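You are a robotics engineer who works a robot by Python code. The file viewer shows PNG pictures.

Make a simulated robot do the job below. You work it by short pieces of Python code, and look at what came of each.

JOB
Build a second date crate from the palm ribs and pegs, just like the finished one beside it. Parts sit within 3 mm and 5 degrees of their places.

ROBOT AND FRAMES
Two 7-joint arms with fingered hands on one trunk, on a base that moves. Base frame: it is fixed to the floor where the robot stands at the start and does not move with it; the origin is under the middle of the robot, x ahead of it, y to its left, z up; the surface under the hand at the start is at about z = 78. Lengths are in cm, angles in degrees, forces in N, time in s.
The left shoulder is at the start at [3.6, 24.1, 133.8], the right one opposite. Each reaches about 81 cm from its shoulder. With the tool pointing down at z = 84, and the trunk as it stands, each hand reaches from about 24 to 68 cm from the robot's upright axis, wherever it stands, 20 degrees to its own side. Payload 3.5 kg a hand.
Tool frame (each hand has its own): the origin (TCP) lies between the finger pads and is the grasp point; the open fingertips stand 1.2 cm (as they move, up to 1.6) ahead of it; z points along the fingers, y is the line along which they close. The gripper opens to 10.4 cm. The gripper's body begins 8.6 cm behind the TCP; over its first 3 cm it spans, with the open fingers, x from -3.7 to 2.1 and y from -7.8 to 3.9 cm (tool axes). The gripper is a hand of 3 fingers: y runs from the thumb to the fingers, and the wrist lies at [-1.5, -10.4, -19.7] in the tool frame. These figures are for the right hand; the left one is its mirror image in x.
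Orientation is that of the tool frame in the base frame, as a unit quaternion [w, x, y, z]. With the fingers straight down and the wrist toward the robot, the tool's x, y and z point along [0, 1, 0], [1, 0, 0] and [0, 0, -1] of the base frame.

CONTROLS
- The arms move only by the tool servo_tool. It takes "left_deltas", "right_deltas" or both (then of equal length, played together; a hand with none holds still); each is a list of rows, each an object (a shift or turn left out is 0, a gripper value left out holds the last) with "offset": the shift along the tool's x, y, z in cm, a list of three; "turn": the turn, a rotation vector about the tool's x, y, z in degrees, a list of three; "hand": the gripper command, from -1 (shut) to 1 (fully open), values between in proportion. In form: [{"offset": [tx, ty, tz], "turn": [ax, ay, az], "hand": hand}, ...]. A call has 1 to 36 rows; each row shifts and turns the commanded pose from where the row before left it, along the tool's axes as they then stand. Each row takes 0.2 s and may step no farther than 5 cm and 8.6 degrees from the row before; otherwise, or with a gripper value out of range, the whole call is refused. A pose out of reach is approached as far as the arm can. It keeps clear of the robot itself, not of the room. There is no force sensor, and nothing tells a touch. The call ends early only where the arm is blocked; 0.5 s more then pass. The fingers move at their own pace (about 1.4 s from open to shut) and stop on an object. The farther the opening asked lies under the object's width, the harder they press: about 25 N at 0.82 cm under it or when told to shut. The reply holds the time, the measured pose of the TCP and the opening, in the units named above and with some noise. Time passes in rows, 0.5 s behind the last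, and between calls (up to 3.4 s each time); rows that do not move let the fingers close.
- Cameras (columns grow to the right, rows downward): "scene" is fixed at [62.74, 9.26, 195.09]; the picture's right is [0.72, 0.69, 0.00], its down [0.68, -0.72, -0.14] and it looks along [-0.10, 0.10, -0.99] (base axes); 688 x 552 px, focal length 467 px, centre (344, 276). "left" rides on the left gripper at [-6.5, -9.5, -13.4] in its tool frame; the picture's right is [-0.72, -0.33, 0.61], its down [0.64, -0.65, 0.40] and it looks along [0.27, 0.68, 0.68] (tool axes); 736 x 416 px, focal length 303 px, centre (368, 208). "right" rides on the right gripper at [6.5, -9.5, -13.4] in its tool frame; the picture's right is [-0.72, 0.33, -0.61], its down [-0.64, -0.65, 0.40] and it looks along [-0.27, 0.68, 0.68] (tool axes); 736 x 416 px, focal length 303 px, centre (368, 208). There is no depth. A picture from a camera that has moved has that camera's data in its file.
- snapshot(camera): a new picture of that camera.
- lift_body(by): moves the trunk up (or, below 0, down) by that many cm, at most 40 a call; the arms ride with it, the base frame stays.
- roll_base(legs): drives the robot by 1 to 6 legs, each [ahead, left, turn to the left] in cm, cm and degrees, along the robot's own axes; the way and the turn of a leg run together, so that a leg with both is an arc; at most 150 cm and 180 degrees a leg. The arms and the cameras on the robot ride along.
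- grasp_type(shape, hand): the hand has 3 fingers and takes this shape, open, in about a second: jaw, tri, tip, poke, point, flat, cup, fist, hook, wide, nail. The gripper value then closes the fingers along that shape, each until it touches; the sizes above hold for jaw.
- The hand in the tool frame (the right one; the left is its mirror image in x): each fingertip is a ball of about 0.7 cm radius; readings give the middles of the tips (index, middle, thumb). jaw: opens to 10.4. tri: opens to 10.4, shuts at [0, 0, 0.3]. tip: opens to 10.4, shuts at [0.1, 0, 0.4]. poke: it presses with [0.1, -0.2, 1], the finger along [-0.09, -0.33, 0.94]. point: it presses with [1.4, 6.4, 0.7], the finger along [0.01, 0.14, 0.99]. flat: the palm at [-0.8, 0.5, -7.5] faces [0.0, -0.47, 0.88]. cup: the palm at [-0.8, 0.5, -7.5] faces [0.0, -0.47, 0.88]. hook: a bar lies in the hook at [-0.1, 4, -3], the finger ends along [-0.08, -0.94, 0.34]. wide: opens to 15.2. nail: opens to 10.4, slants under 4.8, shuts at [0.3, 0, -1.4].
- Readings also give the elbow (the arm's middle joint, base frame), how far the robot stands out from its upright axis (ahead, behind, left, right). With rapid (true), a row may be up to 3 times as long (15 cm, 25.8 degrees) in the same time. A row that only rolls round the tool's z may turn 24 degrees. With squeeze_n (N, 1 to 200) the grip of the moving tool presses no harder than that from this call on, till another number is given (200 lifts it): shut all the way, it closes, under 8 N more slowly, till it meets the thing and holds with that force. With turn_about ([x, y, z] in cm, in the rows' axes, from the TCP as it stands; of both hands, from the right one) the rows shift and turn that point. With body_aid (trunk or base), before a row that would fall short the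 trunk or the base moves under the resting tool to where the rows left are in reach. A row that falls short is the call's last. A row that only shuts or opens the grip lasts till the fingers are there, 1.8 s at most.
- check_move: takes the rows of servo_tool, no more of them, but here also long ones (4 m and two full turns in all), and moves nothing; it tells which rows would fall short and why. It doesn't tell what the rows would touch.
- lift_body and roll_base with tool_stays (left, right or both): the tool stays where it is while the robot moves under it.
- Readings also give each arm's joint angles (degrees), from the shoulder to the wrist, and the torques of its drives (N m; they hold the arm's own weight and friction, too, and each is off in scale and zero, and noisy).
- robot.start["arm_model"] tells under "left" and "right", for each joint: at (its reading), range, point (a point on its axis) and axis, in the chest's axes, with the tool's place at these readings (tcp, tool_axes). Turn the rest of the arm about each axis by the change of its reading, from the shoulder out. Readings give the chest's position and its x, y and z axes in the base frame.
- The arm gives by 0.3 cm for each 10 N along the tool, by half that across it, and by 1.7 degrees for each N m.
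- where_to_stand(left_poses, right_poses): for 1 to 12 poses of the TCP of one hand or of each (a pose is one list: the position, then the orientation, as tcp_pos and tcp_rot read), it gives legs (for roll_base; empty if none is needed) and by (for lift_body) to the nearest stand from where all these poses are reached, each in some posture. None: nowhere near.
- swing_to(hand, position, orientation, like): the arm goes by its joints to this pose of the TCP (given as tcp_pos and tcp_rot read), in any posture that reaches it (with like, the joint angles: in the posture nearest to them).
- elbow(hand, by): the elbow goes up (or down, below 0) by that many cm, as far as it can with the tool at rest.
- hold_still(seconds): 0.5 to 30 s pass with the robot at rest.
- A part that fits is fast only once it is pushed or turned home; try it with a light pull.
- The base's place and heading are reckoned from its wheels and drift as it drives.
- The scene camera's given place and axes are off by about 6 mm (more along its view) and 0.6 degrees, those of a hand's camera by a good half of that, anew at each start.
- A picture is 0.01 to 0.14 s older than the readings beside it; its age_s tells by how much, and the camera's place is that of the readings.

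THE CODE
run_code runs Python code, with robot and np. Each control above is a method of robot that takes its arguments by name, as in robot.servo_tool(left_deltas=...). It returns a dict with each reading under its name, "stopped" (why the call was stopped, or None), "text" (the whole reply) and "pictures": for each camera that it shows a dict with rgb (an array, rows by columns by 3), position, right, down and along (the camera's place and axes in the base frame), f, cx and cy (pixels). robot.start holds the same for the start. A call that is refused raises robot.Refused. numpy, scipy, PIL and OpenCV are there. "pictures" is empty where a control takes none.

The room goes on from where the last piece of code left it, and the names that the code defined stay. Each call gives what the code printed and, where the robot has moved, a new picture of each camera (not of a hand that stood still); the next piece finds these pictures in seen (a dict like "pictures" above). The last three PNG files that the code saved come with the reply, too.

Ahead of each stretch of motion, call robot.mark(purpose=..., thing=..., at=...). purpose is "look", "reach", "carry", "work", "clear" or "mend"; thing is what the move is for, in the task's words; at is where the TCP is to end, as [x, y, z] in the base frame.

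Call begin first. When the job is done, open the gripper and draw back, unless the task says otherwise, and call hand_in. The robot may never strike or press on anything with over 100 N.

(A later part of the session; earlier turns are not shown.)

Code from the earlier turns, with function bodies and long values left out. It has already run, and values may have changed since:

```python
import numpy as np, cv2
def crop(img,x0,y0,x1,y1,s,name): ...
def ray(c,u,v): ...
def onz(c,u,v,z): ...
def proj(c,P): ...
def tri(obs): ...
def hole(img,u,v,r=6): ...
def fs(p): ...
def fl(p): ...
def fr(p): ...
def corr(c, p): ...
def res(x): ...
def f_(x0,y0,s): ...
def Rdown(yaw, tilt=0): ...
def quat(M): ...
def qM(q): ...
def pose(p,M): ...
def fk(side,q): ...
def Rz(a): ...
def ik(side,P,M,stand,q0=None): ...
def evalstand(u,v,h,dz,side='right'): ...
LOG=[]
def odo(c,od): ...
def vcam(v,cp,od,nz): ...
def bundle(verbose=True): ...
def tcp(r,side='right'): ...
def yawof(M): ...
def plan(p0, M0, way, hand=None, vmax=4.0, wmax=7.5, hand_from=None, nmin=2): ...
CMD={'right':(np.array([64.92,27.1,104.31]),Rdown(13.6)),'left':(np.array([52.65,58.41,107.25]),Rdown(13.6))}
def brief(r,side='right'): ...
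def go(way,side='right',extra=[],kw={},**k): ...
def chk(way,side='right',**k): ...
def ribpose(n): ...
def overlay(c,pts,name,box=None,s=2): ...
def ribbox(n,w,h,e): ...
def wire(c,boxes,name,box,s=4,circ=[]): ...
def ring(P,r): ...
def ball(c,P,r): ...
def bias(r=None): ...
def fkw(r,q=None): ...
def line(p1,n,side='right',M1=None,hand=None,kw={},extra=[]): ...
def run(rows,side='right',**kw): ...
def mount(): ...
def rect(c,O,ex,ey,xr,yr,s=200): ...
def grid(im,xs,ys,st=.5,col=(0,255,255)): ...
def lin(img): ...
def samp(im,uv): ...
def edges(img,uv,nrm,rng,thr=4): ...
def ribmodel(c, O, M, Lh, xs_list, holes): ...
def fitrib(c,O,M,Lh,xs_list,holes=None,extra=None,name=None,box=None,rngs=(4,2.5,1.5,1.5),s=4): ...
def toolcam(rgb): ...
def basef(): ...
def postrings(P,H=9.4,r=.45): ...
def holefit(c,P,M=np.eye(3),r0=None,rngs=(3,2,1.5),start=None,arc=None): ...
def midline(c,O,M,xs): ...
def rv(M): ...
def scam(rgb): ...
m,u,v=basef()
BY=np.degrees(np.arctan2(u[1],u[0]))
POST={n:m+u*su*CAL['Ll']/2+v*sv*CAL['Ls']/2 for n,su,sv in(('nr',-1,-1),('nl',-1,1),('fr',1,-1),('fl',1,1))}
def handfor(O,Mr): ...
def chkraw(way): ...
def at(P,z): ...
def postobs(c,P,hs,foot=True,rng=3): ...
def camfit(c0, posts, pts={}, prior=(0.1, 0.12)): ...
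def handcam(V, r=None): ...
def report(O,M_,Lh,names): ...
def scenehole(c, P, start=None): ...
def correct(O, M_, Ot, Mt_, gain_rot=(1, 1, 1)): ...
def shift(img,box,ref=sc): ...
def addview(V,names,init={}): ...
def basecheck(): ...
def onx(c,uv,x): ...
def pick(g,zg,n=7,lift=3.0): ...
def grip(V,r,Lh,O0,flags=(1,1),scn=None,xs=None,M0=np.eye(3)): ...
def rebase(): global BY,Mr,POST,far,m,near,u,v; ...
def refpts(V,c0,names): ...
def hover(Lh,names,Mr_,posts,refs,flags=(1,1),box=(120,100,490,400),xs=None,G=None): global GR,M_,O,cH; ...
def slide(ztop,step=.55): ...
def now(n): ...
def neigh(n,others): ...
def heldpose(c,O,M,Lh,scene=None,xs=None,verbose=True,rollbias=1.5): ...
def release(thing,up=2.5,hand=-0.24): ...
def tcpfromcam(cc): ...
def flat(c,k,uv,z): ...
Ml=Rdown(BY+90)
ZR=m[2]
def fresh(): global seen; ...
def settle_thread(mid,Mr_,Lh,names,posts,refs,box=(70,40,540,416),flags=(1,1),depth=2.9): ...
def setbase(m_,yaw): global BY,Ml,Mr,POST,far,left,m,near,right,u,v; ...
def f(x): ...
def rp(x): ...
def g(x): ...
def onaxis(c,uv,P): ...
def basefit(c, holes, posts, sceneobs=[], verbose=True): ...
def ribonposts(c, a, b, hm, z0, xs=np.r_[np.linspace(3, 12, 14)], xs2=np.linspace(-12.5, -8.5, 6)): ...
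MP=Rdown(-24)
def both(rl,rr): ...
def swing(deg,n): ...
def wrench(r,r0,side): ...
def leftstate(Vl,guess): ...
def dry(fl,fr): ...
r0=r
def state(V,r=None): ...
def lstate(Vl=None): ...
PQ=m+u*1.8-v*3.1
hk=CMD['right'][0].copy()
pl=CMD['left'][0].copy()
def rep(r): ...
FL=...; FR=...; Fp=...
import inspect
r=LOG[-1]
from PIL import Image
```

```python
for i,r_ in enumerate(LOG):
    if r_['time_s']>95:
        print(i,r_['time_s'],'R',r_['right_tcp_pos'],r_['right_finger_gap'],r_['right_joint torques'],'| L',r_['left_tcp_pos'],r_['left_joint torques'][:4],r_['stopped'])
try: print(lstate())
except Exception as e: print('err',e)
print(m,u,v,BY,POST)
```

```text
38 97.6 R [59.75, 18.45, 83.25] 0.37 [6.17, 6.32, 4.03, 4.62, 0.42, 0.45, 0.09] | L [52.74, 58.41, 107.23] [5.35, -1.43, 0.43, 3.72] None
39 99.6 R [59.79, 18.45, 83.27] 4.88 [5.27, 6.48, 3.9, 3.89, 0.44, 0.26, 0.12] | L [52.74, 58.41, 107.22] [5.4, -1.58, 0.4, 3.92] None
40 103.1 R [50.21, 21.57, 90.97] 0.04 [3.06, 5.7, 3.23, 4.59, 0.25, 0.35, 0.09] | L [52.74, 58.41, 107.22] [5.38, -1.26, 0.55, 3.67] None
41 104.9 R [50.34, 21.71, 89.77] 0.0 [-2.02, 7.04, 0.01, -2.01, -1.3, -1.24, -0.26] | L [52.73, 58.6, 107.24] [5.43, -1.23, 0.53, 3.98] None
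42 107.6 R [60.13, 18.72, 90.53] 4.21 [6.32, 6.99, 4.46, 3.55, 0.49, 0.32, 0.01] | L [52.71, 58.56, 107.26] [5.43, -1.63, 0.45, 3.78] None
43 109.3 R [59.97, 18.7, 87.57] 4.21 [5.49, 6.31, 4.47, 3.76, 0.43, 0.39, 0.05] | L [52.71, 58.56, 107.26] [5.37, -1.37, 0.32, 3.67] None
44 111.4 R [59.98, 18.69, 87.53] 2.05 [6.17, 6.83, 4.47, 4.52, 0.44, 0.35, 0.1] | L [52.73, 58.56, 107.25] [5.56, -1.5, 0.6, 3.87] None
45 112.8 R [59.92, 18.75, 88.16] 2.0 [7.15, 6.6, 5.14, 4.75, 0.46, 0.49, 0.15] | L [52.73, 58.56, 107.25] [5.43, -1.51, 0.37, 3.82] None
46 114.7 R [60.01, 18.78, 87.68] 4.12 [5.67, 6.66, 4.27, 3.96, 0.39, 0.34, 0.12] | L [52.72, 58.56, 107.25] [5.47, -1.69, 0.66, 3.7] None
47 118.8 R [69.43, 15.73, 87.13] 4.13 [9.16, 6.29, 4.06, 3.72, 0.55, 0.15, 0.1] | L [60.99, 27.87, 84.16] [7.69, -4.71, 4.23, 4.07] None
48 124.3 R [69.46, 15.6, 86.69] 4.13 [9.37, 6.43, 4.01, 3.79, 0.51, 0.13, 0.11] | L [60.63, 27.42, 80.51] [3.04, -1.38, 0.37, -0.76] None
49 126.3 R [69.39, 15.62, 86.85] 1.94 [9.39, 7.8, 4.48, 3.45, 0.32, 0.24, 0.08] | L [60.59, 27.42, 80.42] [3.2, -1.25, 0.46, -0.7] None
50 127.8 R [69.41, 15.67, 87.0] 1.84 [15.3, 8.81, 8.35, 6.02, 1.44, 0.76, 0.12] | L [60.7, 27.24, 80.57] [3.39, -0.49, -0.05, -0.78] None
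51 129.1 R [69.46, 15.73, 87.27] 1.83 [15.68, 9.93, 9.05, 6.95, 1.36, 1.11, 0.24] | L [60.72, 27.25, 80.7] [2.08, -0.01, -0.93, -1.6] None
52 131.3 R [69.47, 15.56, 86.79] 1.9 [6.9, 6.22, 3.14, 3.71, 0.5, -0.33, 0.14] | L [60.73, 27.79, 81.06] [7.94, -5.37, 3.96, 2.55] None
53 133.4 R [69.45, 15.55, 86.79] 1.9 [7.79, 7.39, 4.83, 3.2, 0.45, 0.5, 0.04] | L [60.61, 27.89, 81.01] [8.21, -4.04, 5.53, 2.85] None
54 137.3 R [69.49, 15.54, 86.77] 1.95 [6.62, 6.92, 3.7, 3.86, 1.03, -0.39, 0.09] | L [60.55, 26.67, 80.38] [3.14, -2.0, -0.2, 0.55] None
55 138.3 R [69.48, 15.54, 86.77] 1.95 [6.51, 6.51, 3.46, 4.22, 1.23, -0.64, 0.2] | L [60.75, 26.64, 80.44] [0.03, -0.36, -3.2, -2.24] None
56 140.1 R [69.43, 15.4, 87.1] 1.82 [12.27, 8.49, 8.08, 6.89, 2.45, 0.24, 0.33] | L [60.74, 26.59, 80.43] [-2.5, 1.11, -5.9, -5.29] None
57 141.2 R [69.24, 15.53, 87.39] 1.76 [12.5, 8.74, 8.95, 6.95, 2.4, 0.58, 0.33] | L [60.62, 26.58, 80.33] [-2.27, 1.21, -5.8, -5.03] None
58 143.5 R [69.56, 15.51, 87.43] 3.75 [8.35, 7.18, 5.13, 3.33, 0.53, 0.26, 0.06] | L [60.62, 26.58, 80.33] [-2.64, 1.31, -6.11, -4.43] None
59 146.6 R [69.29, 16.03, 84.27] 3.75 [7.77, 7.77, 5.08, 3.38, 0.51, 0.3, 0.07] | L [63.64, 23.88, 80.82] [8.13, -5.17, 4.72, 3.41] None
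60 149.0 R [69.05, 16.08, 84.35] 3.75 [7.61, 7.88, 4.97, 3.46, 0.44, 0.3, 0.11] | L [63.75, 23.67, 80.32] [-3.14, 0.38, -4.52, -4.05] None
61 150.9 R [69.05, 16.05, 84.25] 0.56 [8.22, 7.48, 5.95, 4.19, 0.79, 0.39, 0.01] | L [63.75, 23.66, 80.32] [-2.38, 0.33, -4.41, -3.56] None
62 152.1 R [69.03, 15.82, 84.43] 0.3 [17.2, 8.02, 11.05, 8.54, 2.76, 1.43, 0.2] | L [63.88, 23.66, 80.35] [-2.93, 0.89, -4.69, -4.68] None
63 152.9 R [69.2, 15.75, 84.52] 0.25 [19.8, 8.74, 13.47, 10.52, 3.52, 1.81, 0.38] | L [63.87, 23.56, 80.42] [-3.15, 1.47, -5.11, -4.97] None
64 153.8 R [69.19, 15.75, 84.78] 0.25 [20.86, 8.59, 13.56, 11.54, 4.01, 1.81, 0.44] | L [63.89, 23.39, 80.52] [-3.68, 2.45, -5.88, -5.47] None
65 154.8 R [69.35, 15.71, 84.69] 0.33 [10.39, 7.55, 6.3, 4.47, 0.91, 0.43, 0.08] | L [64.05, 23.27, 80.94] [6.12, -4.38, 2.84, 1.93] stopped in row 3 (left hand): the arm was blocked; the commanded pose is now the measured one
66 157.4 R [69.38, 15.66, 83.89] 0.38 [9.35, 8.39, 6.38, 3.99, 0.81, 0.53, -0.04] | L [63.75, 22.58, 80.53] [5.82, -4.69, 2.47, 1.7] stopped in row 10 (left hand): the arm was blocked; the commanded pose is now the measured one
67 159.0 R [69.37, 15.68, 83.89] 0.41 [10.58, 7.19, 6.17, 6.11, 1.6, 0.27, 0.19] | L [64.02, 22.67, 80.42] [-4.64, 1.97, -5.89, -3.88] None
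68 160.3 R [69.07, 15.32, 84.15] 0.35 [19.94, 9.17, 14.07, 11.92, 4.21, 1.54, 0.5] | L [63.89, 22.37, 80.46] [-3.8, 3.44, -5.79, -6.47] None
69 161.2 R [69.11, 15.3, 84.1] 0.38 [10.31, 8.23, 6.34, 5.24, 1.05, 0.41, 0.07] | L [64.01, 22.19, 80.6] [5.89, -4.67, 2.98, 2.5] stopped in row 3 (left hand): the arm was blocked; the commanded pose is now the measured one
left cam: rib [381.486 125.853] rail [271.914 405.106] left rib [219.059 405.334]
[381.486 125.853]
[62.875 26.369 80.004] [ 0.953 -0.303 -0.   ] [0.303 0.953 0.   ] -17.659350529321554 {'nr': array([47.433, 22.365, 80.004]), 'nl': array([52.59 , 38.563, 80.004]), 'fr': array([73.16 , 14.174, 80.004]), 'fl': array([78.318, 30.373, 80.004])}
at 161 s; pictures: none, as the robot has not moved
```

```python
S=scam(seen['scene']['rgb'])
Vr=seen['right']; r=LOG[-1]
cR=handcam(Vr,r)
print(wrench(LOG[41],LOG[40],'right'))
print(wrench(LOG[68],LOG[59],'right'),wrench(LOG[68],LOG[59],'left'))
# rail middle hole and rib middle hole in the right camera
h1=hole(Vr['rgb'],195,194.5,r=12); h2=hole(Vr['rgb'],241.5,105,r=15)
print(h1,h2)
Pr=onz(cR,h1[0],h1[1],ZR); print('rail hole',Pr,'expected',m-8.5*v)
print('rib hole at z 88', onz(cR,h2[0],h2[1],88.0))
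for n in POST: print(n,proj(S,at(POST[n],89.95)))
print(proj(S,at(m+8.5*v,84.0)),proj(S,at(m-8.5*v,88.0)))
crop(seen['scene']['rgb'],305,225,465,385,7,'/tmp/a.png')
```

```text
(array([-2.585,  0.029, 22.52 ]), array([-0.76,  0.57, -0.16,  0.28, -0.02,  0.06, -0.07]))
(array([  4.665,  -1.61 , -36.192]), array([-0.21, -0.21,  0.1 ,  0.27,  0.  , -0.03, -0.08])) (array([-4.479,  6.836, 48.198]), array([ 3.89, -2.58, -1.28, -1.77,  0.32, -0.04,  0.07]))
[194.511 194.305] [241.336 105.081]
rail hole [60.027 17.913 79.989] expected [60.297 18.269 80.004]
rib hole at z 88 [60.123 18.122 88.   ]
nr [329.912 255.913]
nl [393.547 221.516]
fr [387.513 359.437]
fl [452.389 322.766]
[418.274 275.049] [357.96 307.52]
at 161 s; pictures: a.png
```

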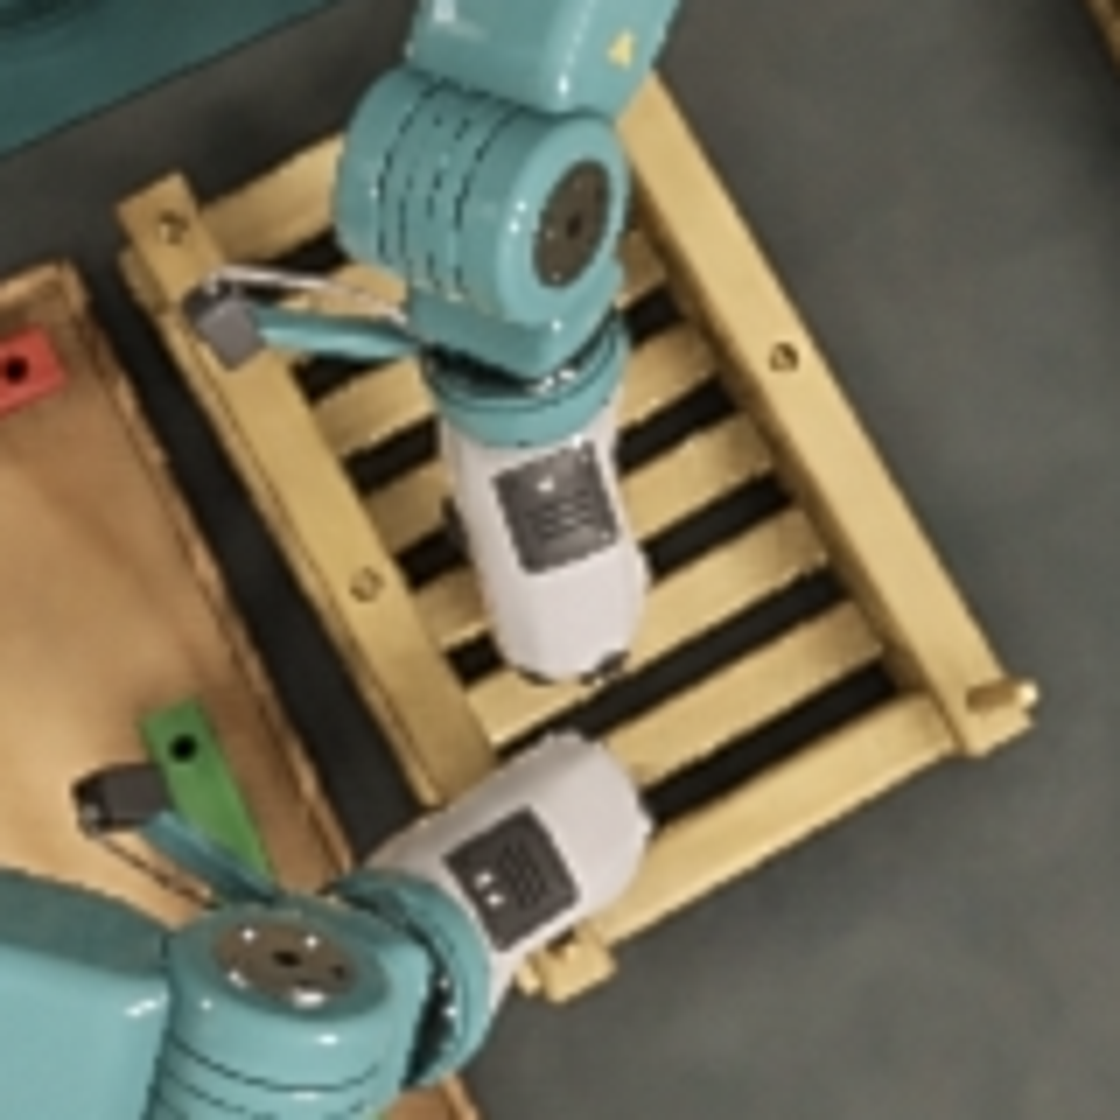

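```python
setbase(m+np.array([-0.1,-0.35,0]),BY)
robot.mark(purpose="mend",thing="jammed plain long rib",at=[69.1,15.3,94.1])
pl=CMD['left'][0].copy(); pr=CMD['right'][0].copy()
rl=line(pl+np.array([0,0.3,3.0]),5,'left')
rr=line(pr,5,'right',hand=-0.24)
print(rl[:2],rr[:2])
r=both(rl,rr); rep(r)
print(r['right_finger_gap'])
```

```text
[{'offset': [0.05313803378352573, -0.01570964017201898, -0.6004411349760104], 'turn': [0.0, 0.0, 0.0]}, {'offset': [0.053138033783528923, -0.01570964017202023, -0.6004411349760246], 'turn': [0.0, 0.0, 0.0]}] [{'offset': [0.0, 0.0, 0.0], 'turn': [0.0, 0.0, 0.0], 'hand': -0.24}, {'offset': [0.0, 0.0, 0.0], 'turn': [0.0, 0.0, 0.0], 'hand': -0.24}]
5 rows
t 162.6 stopped None tcp [69.16 15.27 84.24] yaw 71.81 z-axis [-0.012 -0.01  -1.   ] | meas-cmd [ 0.05 -0.03  0.14] [-0.094  0.132  0.113]
  gap 3.92 tips [[0.58, 2.68, 0.34], [-1.1, 2.67, 0.38], [0.01, -2.87, 0.27]] q [19.7, 50.9, -19.6, 94.3, 78.8, -65.5, -48.3] tau [7.44, 7.25, 4.9, 3.33, 0.48, 0.33, 0.13] elbow [42.18, -6.62, 105.39] chest [22.11, 36.85, 124.15]
t 162.6 stopped None tcp [63.98 22.76 83.49] yaw -24.24 z-axis [ 0.013 -0.008 -1.   ] | meas-cmd [-0.03  0.27 -0.11] [-0.     0.001  0.096]
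  gap 0.0 tips [[-0.66, -0.36, 0.09], [1.07, 0.33, 0.29], [0.16, 0.36, -0.01]] q [59.9, -19.7, -91.1, 61.0, 24.6, -58.9, 55.4] tau [8.49, -4.68, 5.21, 3.2, -0.63, 0.42, 0.04] elbow [42.96, 53.15, 107.69] chest [22.11, 36.85, 124.15]
   FORCE L [ 0.042 -0.643] -0.7 R [ 0.031 -0.595] 0.9
3.92
at 163 s; pictures: scene, right, left
```

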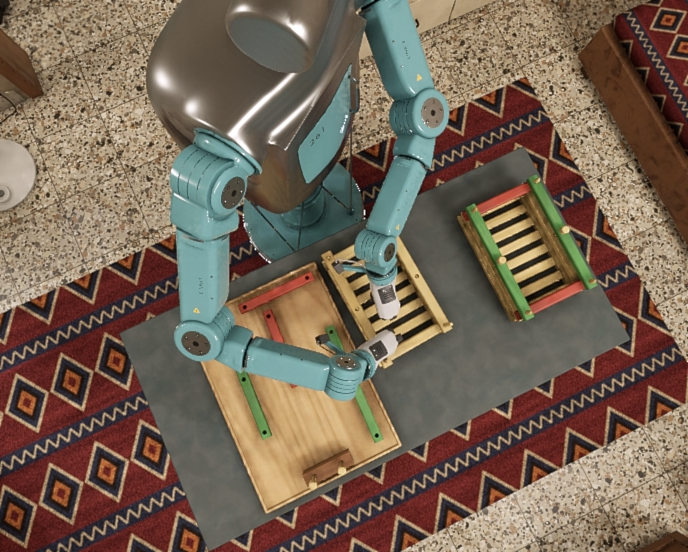

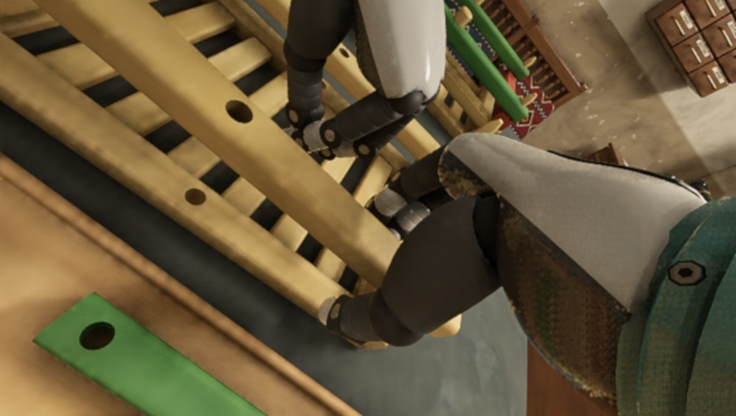

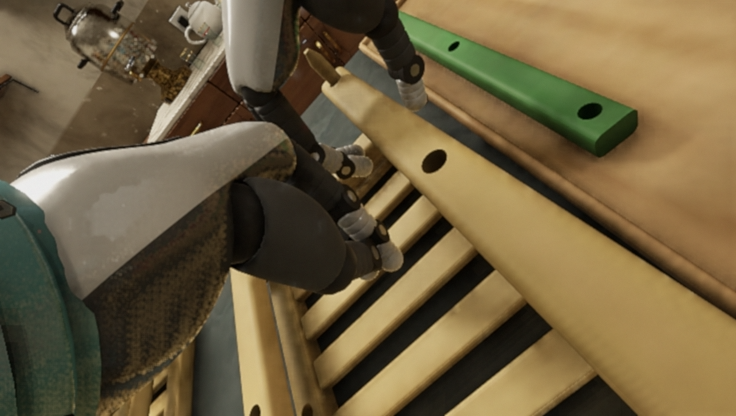

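```python
r=robot.lift_body(by=10); LOG.append(r); rep(r)
CMD['right']=tcp(r); CMD['left']=tcp(r,'left')
print(r['robot x, y, heading'])
```

```text
FORCE L [-0.082 -0.642] -0.2 R [0.422 0.823] -1.8
[18.71, 36.07, 13.4]
at 164 s; pictures: scene, right, left
```

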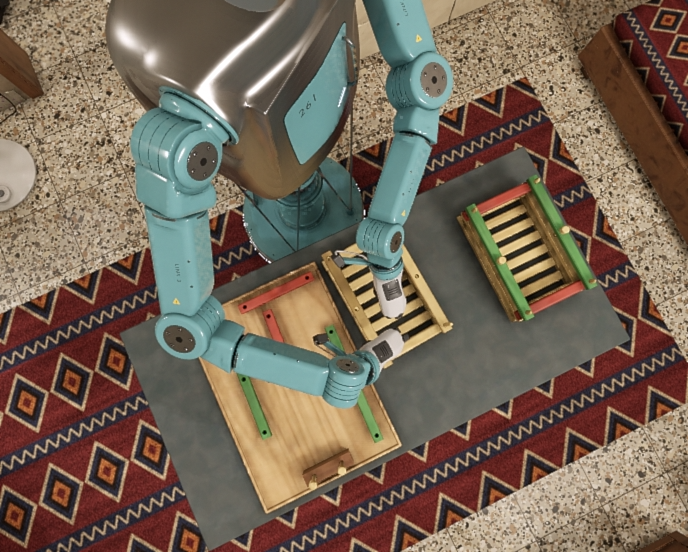

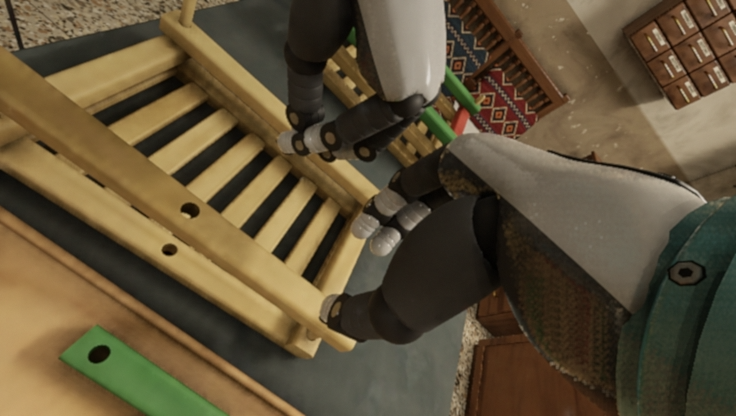

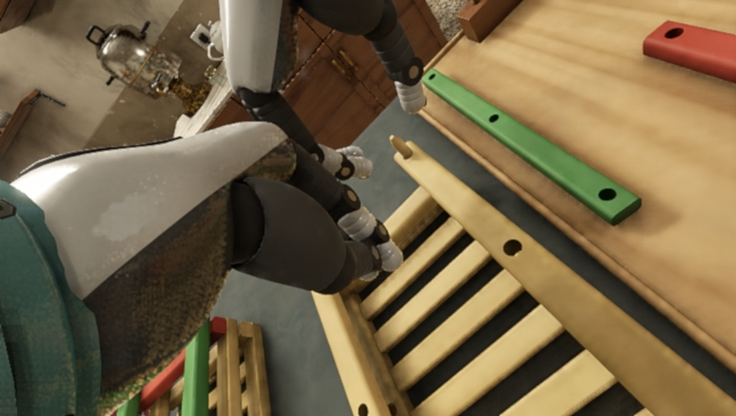

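```python
print(CMD)
Pp=POST['nr']+2.3*u
Mp=Rdown(BY+90)
tgt=at(Pp,90.9)
robot.mark(purpose="mend",thing="jammed plain long rib",at=[float(x) for x in tgt])
sv={k:(CMD[k][0].copy(),CMD[k][1].copy()) for k in CMD}
pl=CMD['left'][0]; pr=CMD['right'][0].copy()
rl=line(pl+np.array([-0.3,2.5,1.0]),1,'left')
rl+=line(np.array([54.5,53.0,105.5]),8,'left',M1=Rdown(8))
rl+=line(np.array([52.7,58.4,107.2]),2,'left',M1=Rdown(13.6))
rl+=line(np.array([52.7,58.4,107.2]),4,'left')
rr=line(pr,3,'right')
rr+=line(pr+0.1*(at(tgt,93)-pr),1,'right')
rr+=line(at(tgt+1.5*u,92.6),7,'right',M1=Mp,hand=-1)
rr+=line(at(tgt,91.9),2,'right',hand=-1)
rr+=line(tgt,2,'right',hand=-1)
print(len(rl),len(rr))
c=robot.check_move(left_deltas=rl,right_deltas=rr); print(c['text'])
```

```text
{'right': (array([69.07, 15.24, 94.25]), array([[-0.951,  0.31 , -0.012],
       [ 0.31 ,  0.951, -0.01 ],
       [ 0.008, -0.013, -1.   ]])), 'left': (array([64.06, 22.62, 93.31]), array([[ 0.412,  0.911,  0.008],
       [ 0.911, -0.412, -0.009],
       [-0.005,  0.011, -1.   ]]))}
15 15
every row is in reach
left fingertips at the last pose, as now bent (base frame): [[52.3, 57.7, 107.3], [52.5, 59.5, 107.1], [52.8, 58.6, 107.4]]
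right fingertips at the last pose, as now bent (base frame): [[49.8, 24.2, 90.5], [51.4, 23.7, 90.5], [48.7, 18.8, 90.6]]
at 164 s; pictures: scene
```

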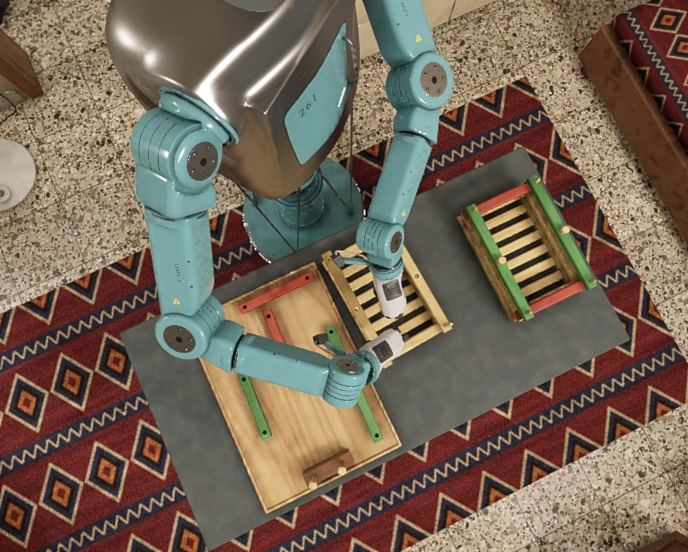

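```python
r=both(rl,rr)
fresh()
Image.fromarray(seen['right']['rgb']).resize((1472,832),Image.LANCZOS).save('/tmp/right.png')
```

```text
15 rows
t 167.7 stopped None tcp [49.42 21.33 91.04] yaw 72.39 z-axis [-0.001  0.006 -1.   ] | meas-cmd [-0.104  0.013  0.14 ] [0.357 0.06  0.054]
  gap 0.0 tips [[0.57, 0.11, 0.4], [-0.87, 0.05, 0.25], [0.0, -0.42, 0.16]] q [-15.5, 53.8, -19.5, 127.5, 53.0, -49.6, -24.1] tau [2.32, 5.91, 3.08, 4.17, 0.31, 0.53, 0.03] elbow [30.17, -10.55, 115.49] chest [20.1, 36.45, 134.01]
t 167.7 stopped None tcp [ 52.49  58.4  107.49] yaw 13.65 z-axis [ 0.004  0.005 -1.   ] | meas-cmd [-0.21  0.    0.29] [ 0.27  -0.213  0.047]
  gap 0.0 tips [[-0.66, -0.36, 0.09], [1.07, 0.33, 0.29], [0.16, 0.36, -0.01]] q [61.6, 43.0, -74.3, 137.1, 32.3, -98.9, 82.0] tau [7.91, 0.43, 5.72, 1.81, -0.86, 0.15, 0.03] elbow [32.43, 83.33, 122.51] chest [20.1, 36.45, 134.01]
at 168 s; pictures: scene, right, left, right.png
```

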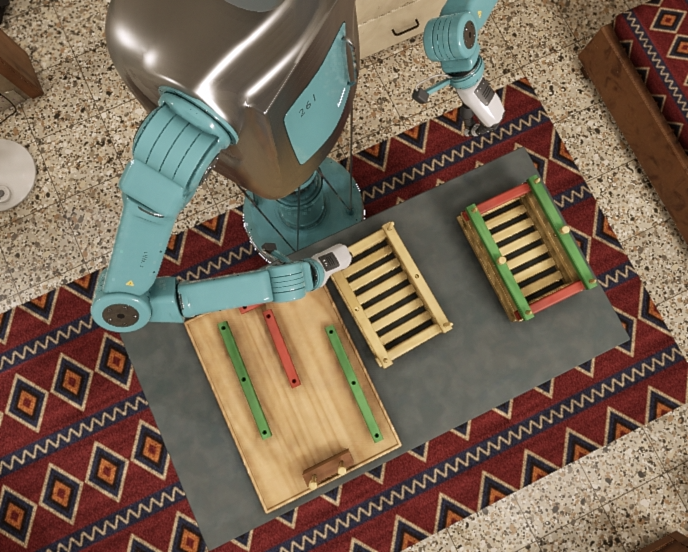

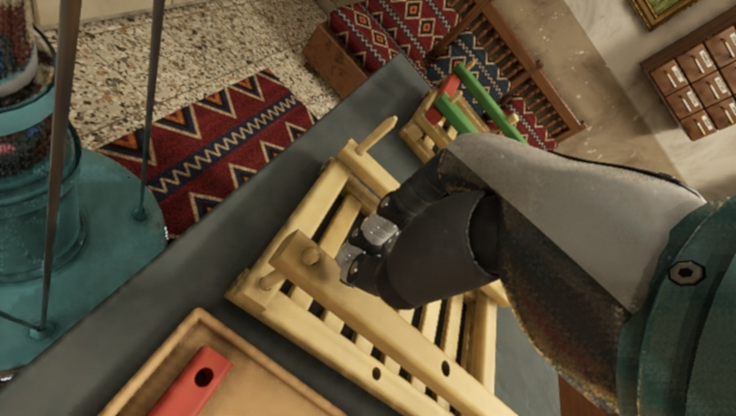

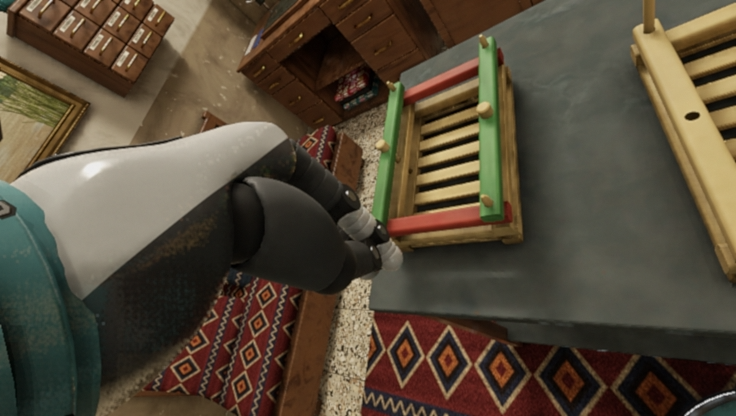

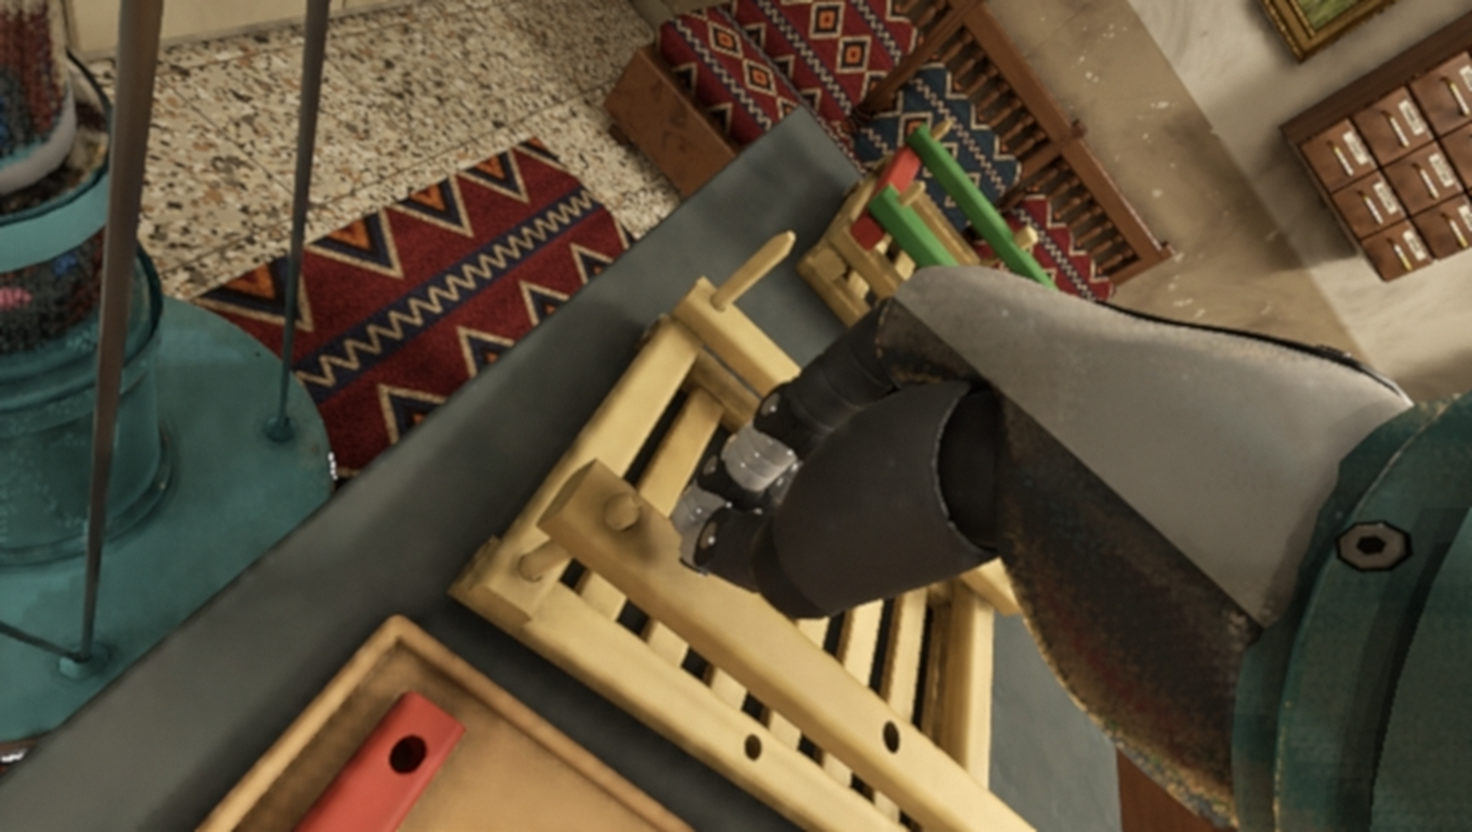

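```python
r=LOG[-1]; Vr=seen['right']; cR=handcam(Vr,r)
crop(Vr['rgb'],215,200,395,330,7,'/tmp/a.png')
for n in POST: print(n,proj(cR,at(POST[n],89.95)),proj(cR,at(POST[n],89.0)),proj(cR,at(POST[n],82.0)))
h1=hole(Vr['rgb'],376.5,373,r=8); h2=hole(Vr['rgb'],446,368.5,r=9)
print(h1,h2)
print('rail hole',onz(cR,h1[0],h1[1],ZR),'exp',m-8.5*v,'rib hole',onz(cR,h2[0],h2[1],88.0))
```

```text
nr [319.005 248.138] [311.025 253.207] [265.964 281.828]
nl [395.554 117.908] [389.056 123.783] [348.585 160.371]
fr [571.368 448.584] [559.272 447.163] [486.015 438.561]
fl [551.837 279.602] [543.895 281.548] [492.879 294.052]
[375.973 373.302] [445.168 368.231]
rail hole [60.167 17.795 79.989] exp [60.197 17.919 80.004] rib hole [60.248 17.839 88.   ]
at 168 s; pictures: a.png
```

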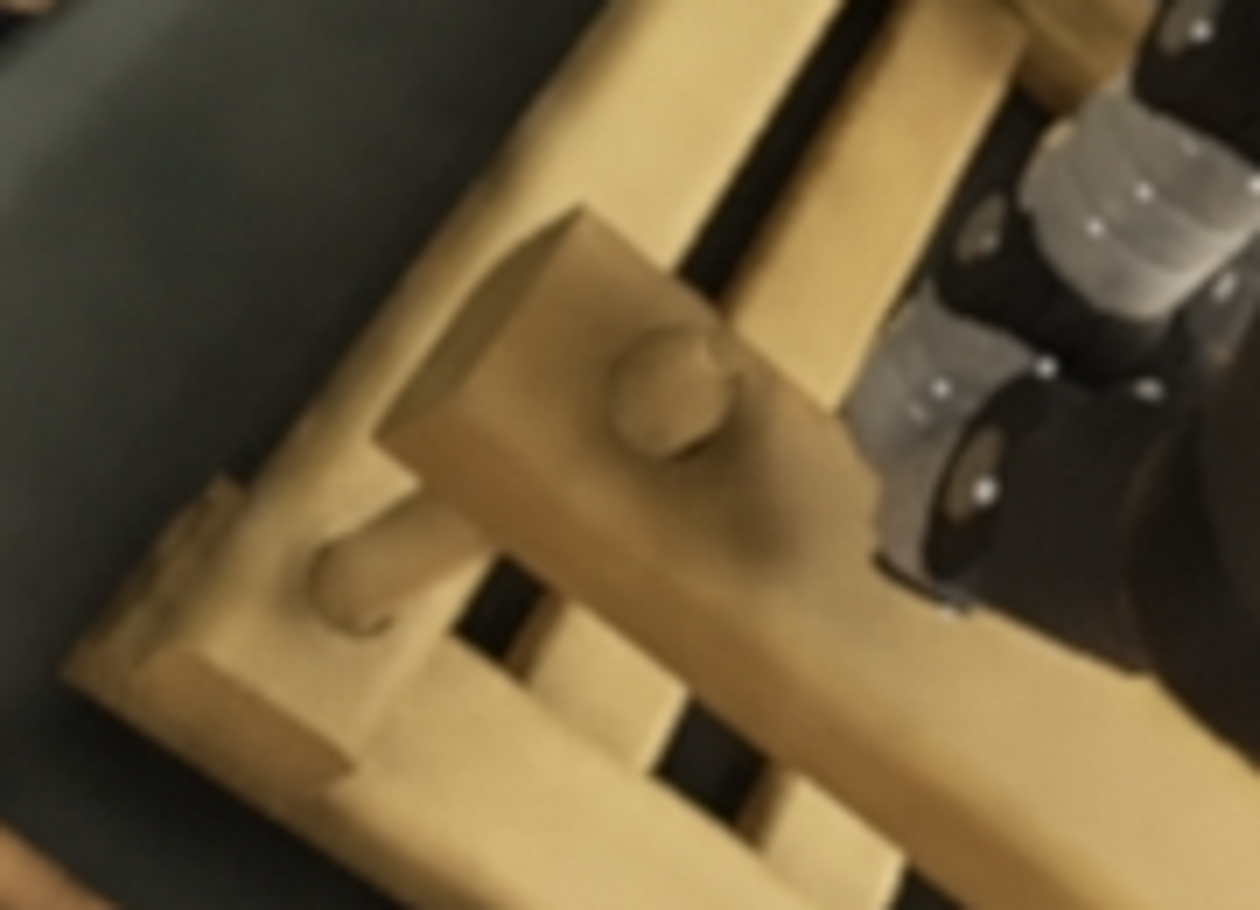

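```python
pp,MM=tcp(r)
for (a,b,z) in [(265.7,283.1,82.0),(316.7,249.5,89.95),(310.3,255.7,89.0)]:
    P=onz(cR,a,b,z); print(P,'rel tcp (u,v)',(P-pp)@u,(P-pp)@v)
# post axis via edges
try:
    print(basefit(cR,{}, ['nl']))
except Exception as e: print('err',e)
# projected fingertip balls for a check of the camera
for t in r['right_fingertips']:
    print(proj(cR,pp+MM@np.array(t)))
```

```text
[47.341 21.916 82.   ] rel tcp (u,v) -2.1587251152360993 -0.07180711074059146
[47.208 21.877 89.95 ] rel tcp (u,v) -2.273847613724434 -0.1501171706151432
[47.322 21.844 89.   ] rel tcp (u,v) -2.155430678018933 -0.1462588759566468
err 'n'
[347.065 260.094]
[366.156 274.711]
[353.367 272.021]
at 168 s; pictures: none, as the robot has not moved
```

```python
r0p=LOG[-1]
base_p=CMD['right'][0]-0.14*v+0.0*u
robot.mark(purpose="mend",thing="jammed plain long rib",at=[float(base_p[0]),float(base_p[1]),88.3])
def pstat(r):
    F,res=wrench(r,r0p,'right')
    p,_=tcp(r)
    print('   F u,v,z',round(F@u,1),round(F@v,1),round(F[2],1),'defl',np.round([(p-CMD['right'][0])@u,(p-CMD['right'][0])@v,p[2]-CMD['right'][0][2]],2),'z',p[2],'tips',r['right_fingertips'])
    return F,p
rows=line(at(base_p,90.0),3)+line(at(base_p,88.3),6)
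r=run(rows); F,p=pstat(r)
```

```text
9 rows
t 169.9 stopped None tcp [49.44 21.57 89.75] yaw 72.39 z-axis [ 0.003  0.008 -1.   ] | meas-cmd [-0.042  0.387  1.45 ] [ 0.435 -0.184  0.054]
  gap 0.0 tips [[0.66, 0.12, 0.23], [-0.88, 0.06, 0.19], [-0.05, -0.39, 0.28]] q [-14.5, 52.7, -21.1, 124.8, 53.0, -48.5, -25.9] tau [-3.73, 5.76, -1.62, -4.88, -1.68, -1.06, -0.42] elbow [29.92, -9.95, 115.04] chest [19.91, 36.44, 134.04]
   F u,v,z -3.9 -6.2 34.9 defl [-0.16  0.36  1.45] z 89.75 tips [[0.66, 0.12, 0.23], [-0.88, 0.06, 0.19], [-0.05, -0.39, 0.28]]
at 170 s; pictures: scene, right
```

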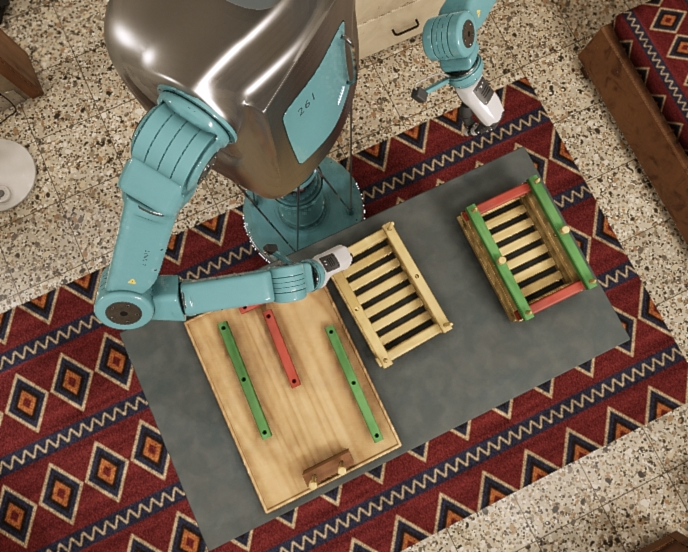

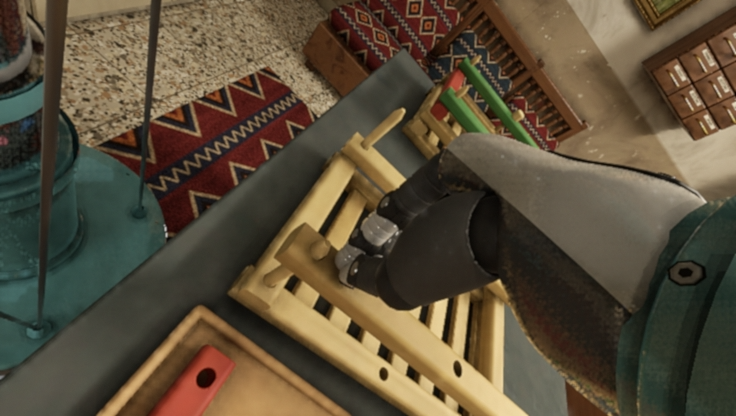

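```python
fresh(); r=LOG[-1]; Vr=seen['right']; cR=handcam(Vr,r)
crop(Vr['rgb'],215,200,395,330,7,'/tmp/a.png')
h1=hole(Vr['rgb'],383.5,374,r=8); h2=hole(Vr['rgb'],458.5,369,r=9)
print('rail hole',onz(cR,h1[0],h1[1],ZR),'rib hole',onz(cR,h2[0],h2[1],88.0))
```

```text
rail hole [60.011 17.876 79.989] rib hole [60.03  17.913 88.   ]
at 170 s; pictures: a.png
```

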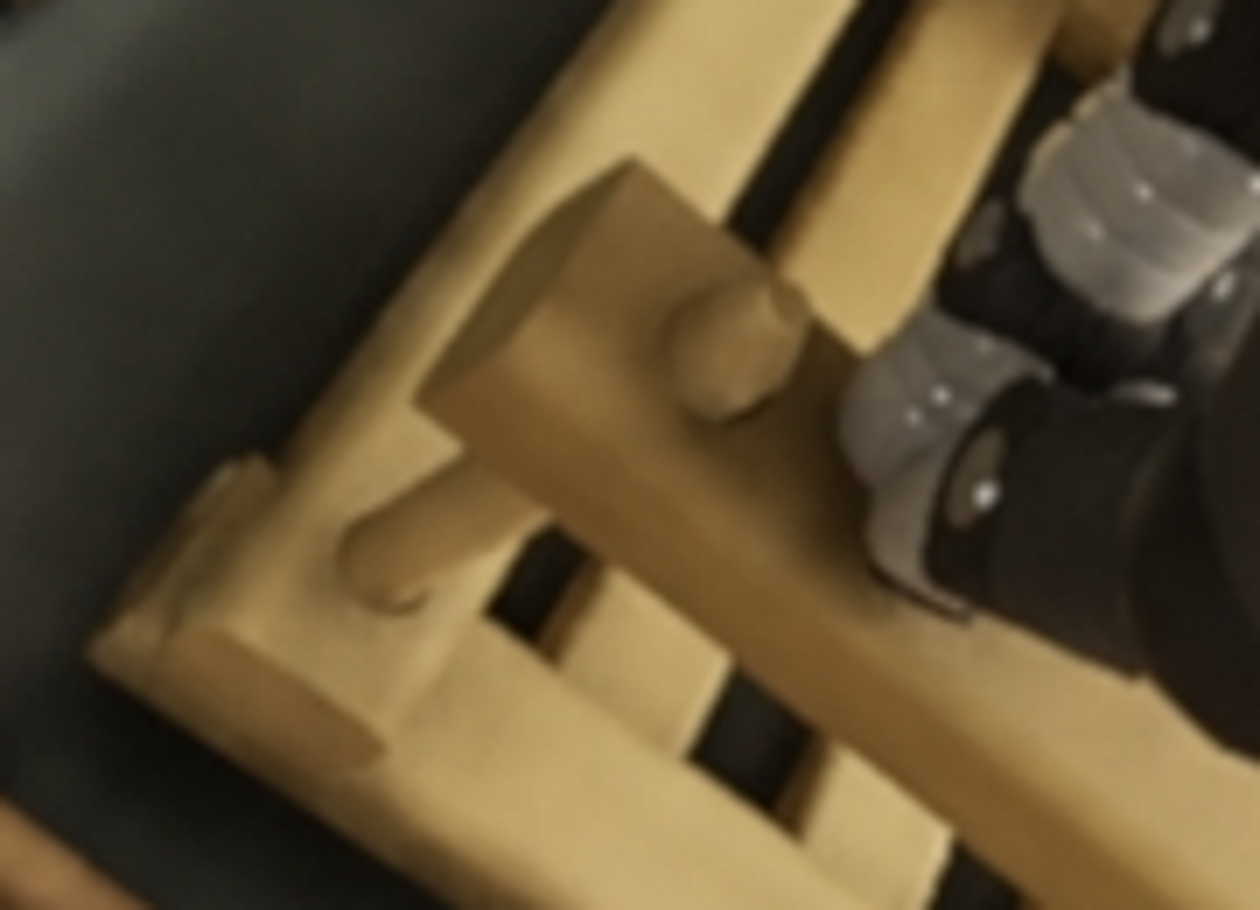

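```python
pp,MM=tcp(r)
for (a,b,z) in [(270.2,279.5,82.0),(326.6,242.1,89.95),(318.5,250.2,89.0)]:
    P=onz(cR,a,b,z); print(P,'rel tcp (u,v)',(P-pp)@u,(P-pp)@v)
```

```text
[47.228 21.971 82.   ] rel tcp (u,v) -2.229688909704688 -0.2889053736666199
[47.104 21.979 89.95 ] rel tcp (u,v) -2.349809783057832 -0.3187000565763263
[47.18  21.852 89.   ] rel tcp (u,v) -2.238683570843494 -0.4171373132203374
at 170 s; pictures: none, as the robot has not moved
```

```python
base_p=base_p-0.45*v+0.1*u
rows=line(at(base_p,87.85),4)
r=run(rows); F,p=pstat(r)
```

```text
4 rows
t 171.0 stopped None tcp [49.45 21.43 89.84] yaw 72.17 z-axis [ 0.005  0.019 -1.   ] | meas-cmd [0.009 0.706 1.99 ] [ 1.115 -0.289 -0.173]
  gap 0.0 tips [[0.66, 0.12, 0.23], [-0.88, 0.06, 0.19], [-0.05, -0.39, 0.28]] q [-15.2, 53.3, -20.8, 124.6, 54.0, -47.1, -26.5] tau [-6.4, 8.21, -2.88, -8.89, -2.81, -2.77, -0.7] elbow [30.3, -10.17, 115.53] chest [19.82, 36.42, 134.1]
   F u,v,z -5.5 -0.4 43.5 defl [-0.21  0.68  1.99] z 89.84 tips [[0.66, 0.12, 0.23], [-0.88, 0.06, 0.19], [-0.05, -0.39, 0.28]]
at 171 s; pictures: scene
```

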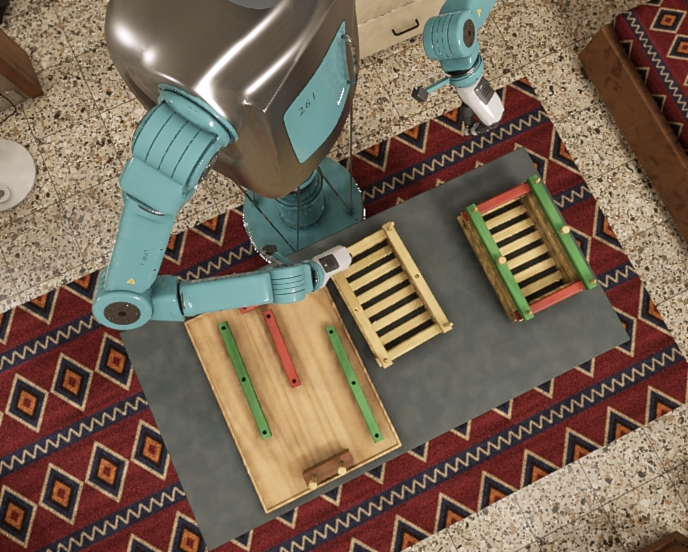

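```python
fresh(); A0=seen['right']['rgb'].copy()
r=robot.hold_still(seconds=8); LOG.append(r); print(r['stopped'],r['time_s']); F,p=pstat(r)
fresh(); A1=seen['right']['rgb'].copy()
import cv2
def shift(A,B,x0,y0,x1,y1):
    a=cv2.cvtColor(A,cv2.COLOR_RGB2GRAY).astype(np.float32); b=cv2.cvtColor(B,cv2.COLOR_RGB2GRAY).astype(np.float32)
    W=np.array([[1,0,x0],[0,1,y0]],np.float32)
    cc,W=cv2.findTransformECC(a[y0:y1,x0:x1],b,W,cv2.MOTION_TRANSLATION,(3,200,1e-6),None,3)
    return np.round([W[0,2]-x0,W[1,2]-y0,cc],3)
print('rib end',shift(A0,A1,272,218,312,262),'post tip',shift(A0,A1,312,236,334,258),'base corner',shift(A0,A1,222,262,268,312),'fingers',shift(A0,A1,338,240,365,285))
crop(np.hstack([A0[200:330,215:395],A1[200:330,215:395]]),0,0,360,130,4,'/tmp/a.png')
```

```text
None 179.0
   F u,v,z -5.1 1.3 41.8 defl [-0.2   0.67  1.99] z 89.84 tips [[0.66, 0.12, 0.23], [-0.88, 0.06, 0.19], [-0.05, -0.39, 0.28]]
rib end [ 0.032 -0.004  0.998] post tip [ 0.037 -0.232  0.987] base corner [-0.027  0.163  0.998] fingers [ 0.1   -0.114  0.994]
at 179 s; pictures: scene, a.png
```

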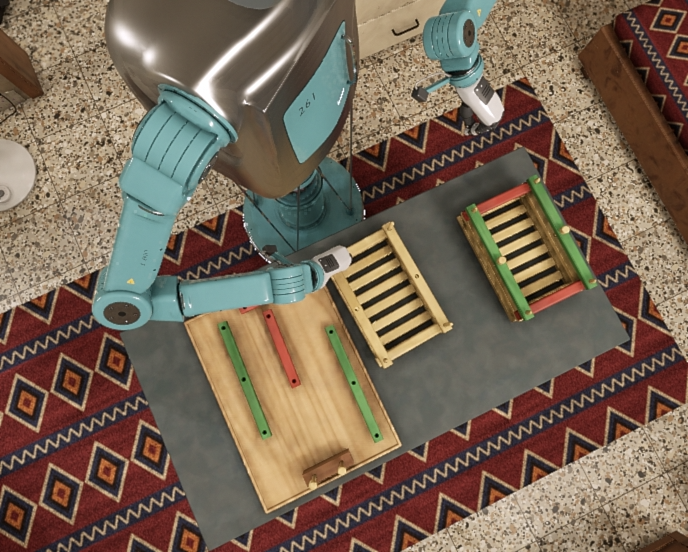

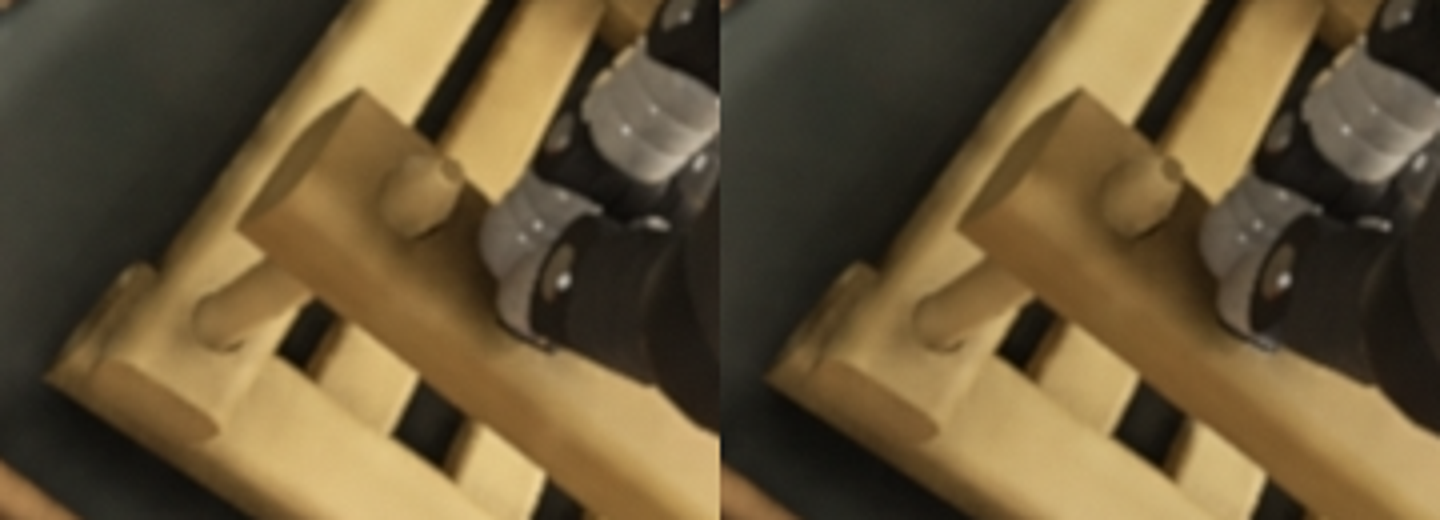

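```python
for zc in [87.55,87.25,86.95]:
    base_p=base_p-0.12*v+0.06*u
    r=run(line(at(base_p,zc),2)); F,p=pstat(r)
    if r['stopped'] or p[2]<89.55 or F[2]>66: break
```

```text
2 rows
t 179.5 stopped None tcp [49.45 21.42 89.84] yaw 72.17 z-axis [ 0.003  0.022 -1.   ] | meas-cmd [-0.011  0.828  2.29 ] [ 1.245 -0.193 -0.173]
  gap 0.0 tips [[0.66, 0.12, 0.23], [-0.88, 0.06, 0.19], [-0.05, -0.39, 0.28]] q [-15.2, 53.3, -20.8, 124.5, 54.3, -46.8, -26.7] tau [-6.18, 7.42, -4.09, -10.04, -3.12, -3.08, -0.83] elbow [30.3, -10.17, 115.53] chest [19.79, 36.41, 134.1]
   F u,v,z -5.9 -2.1 49.5 defl [-0.26  0.79  2.29] z 89.84 tips [[0.66, 0.12, 0.23], [-0.88, 0.06, 0.19], [-0.05, -0.39, 0.28]]
2 rows
t 180.3 stopped stopped in row 2 (right hand): the arm was blocked; the commanded pose is now the measured one tcp [49.74 21.36 89.86] yaw 72.05 z-axis [-0.002  0.025 -1.   ] | meas-cmd [0.258 0.901 2.61 ] [ 1.411  0.129 -0.286]
  gap 0.0 tips [[0.62, 0.23, 0.33], [-0.9, 0.13, 0.3], [0.05, -0.44, 0.2]] q [-15.0, 53.6, -20.7, 124.6, 54.7, -46.8, -26.5] tau [1.31, 5.63, 2.74, 3.59, 0.14, 0.18, 0.02] elbow [30.21, -10.42, 115.3] chest [20.22, 36.2, 134.03]
time_s: 180.3
left_tcp_pos: [52.63, 58.33, 107.38]
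left_tcp_rot: [0.0, 0.618, 0.786, 0.003]
left_finger_gap: 0.0
left_shape: jaw
left_fingertips: [[-0.66, -0.36, 0.09], [1.07, 0.33, 0.29], [0.16, 0.36, -0.01]]
left_joint angles: [61.8, 43.0, -74.1, 137.2, 32.5, -99.0, 82.0]
left_joint torques: [7.97, 0.64, 5.87, 2.16, -0.77, 0.04, 0.02]
left_elbow: [32.55, 83.17, 122.69]
right_tcp_pos: [49.74, 21.36, 89.86]
right_tcp_rot: [-0.003, 0.156, 0.988, 0.012]
right_finger_gap: 0.0
right_shape: jaw
right_fingertips: [[0.62, 0.23, 0.33], [-0.9, 0.13, 0.3], [0.05, -0.44, 0.2]]
right_joint angles: [-15.0, 53.6, -20.7, 124.6, 54.7, -46.8, -26.5]
right_joint torques: [1.31, 5.63, 2.74, 3.59, 0.14, 0.18, 0.02]
right_elbow: [30.21, -10.42, 115.3]
right joints allow a turn about the tool's z of: [80.0, -240.0]
trunk travel left (down, up): [-43.5, 31.9]
robot x, y, heading: [18.72, 36.07, 13.4]
stands out: [42.9, 24.0, 49.3, 55.6]
chest position: [20.22, 36.2, 134.03]
chest axes: [[0.9711, 0.2343, -0.046], [-0.2345, 0.9721, 0.0006], [0.0448, 0.0102, 0.9989]]
stopped in row 2 (right hand): the arm was blocked; the commanded pose is now the measured one
   F u,v,z 0.2 0.7 2.0 defl [-0.03  0.94  2.61] z 89.86 tips [[0.62, 0.23, 0.33], [-0.9, 0.13, 0.3], [0.05, -0.44, 0.2]]
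at 180 s; pictures: scene, right
```

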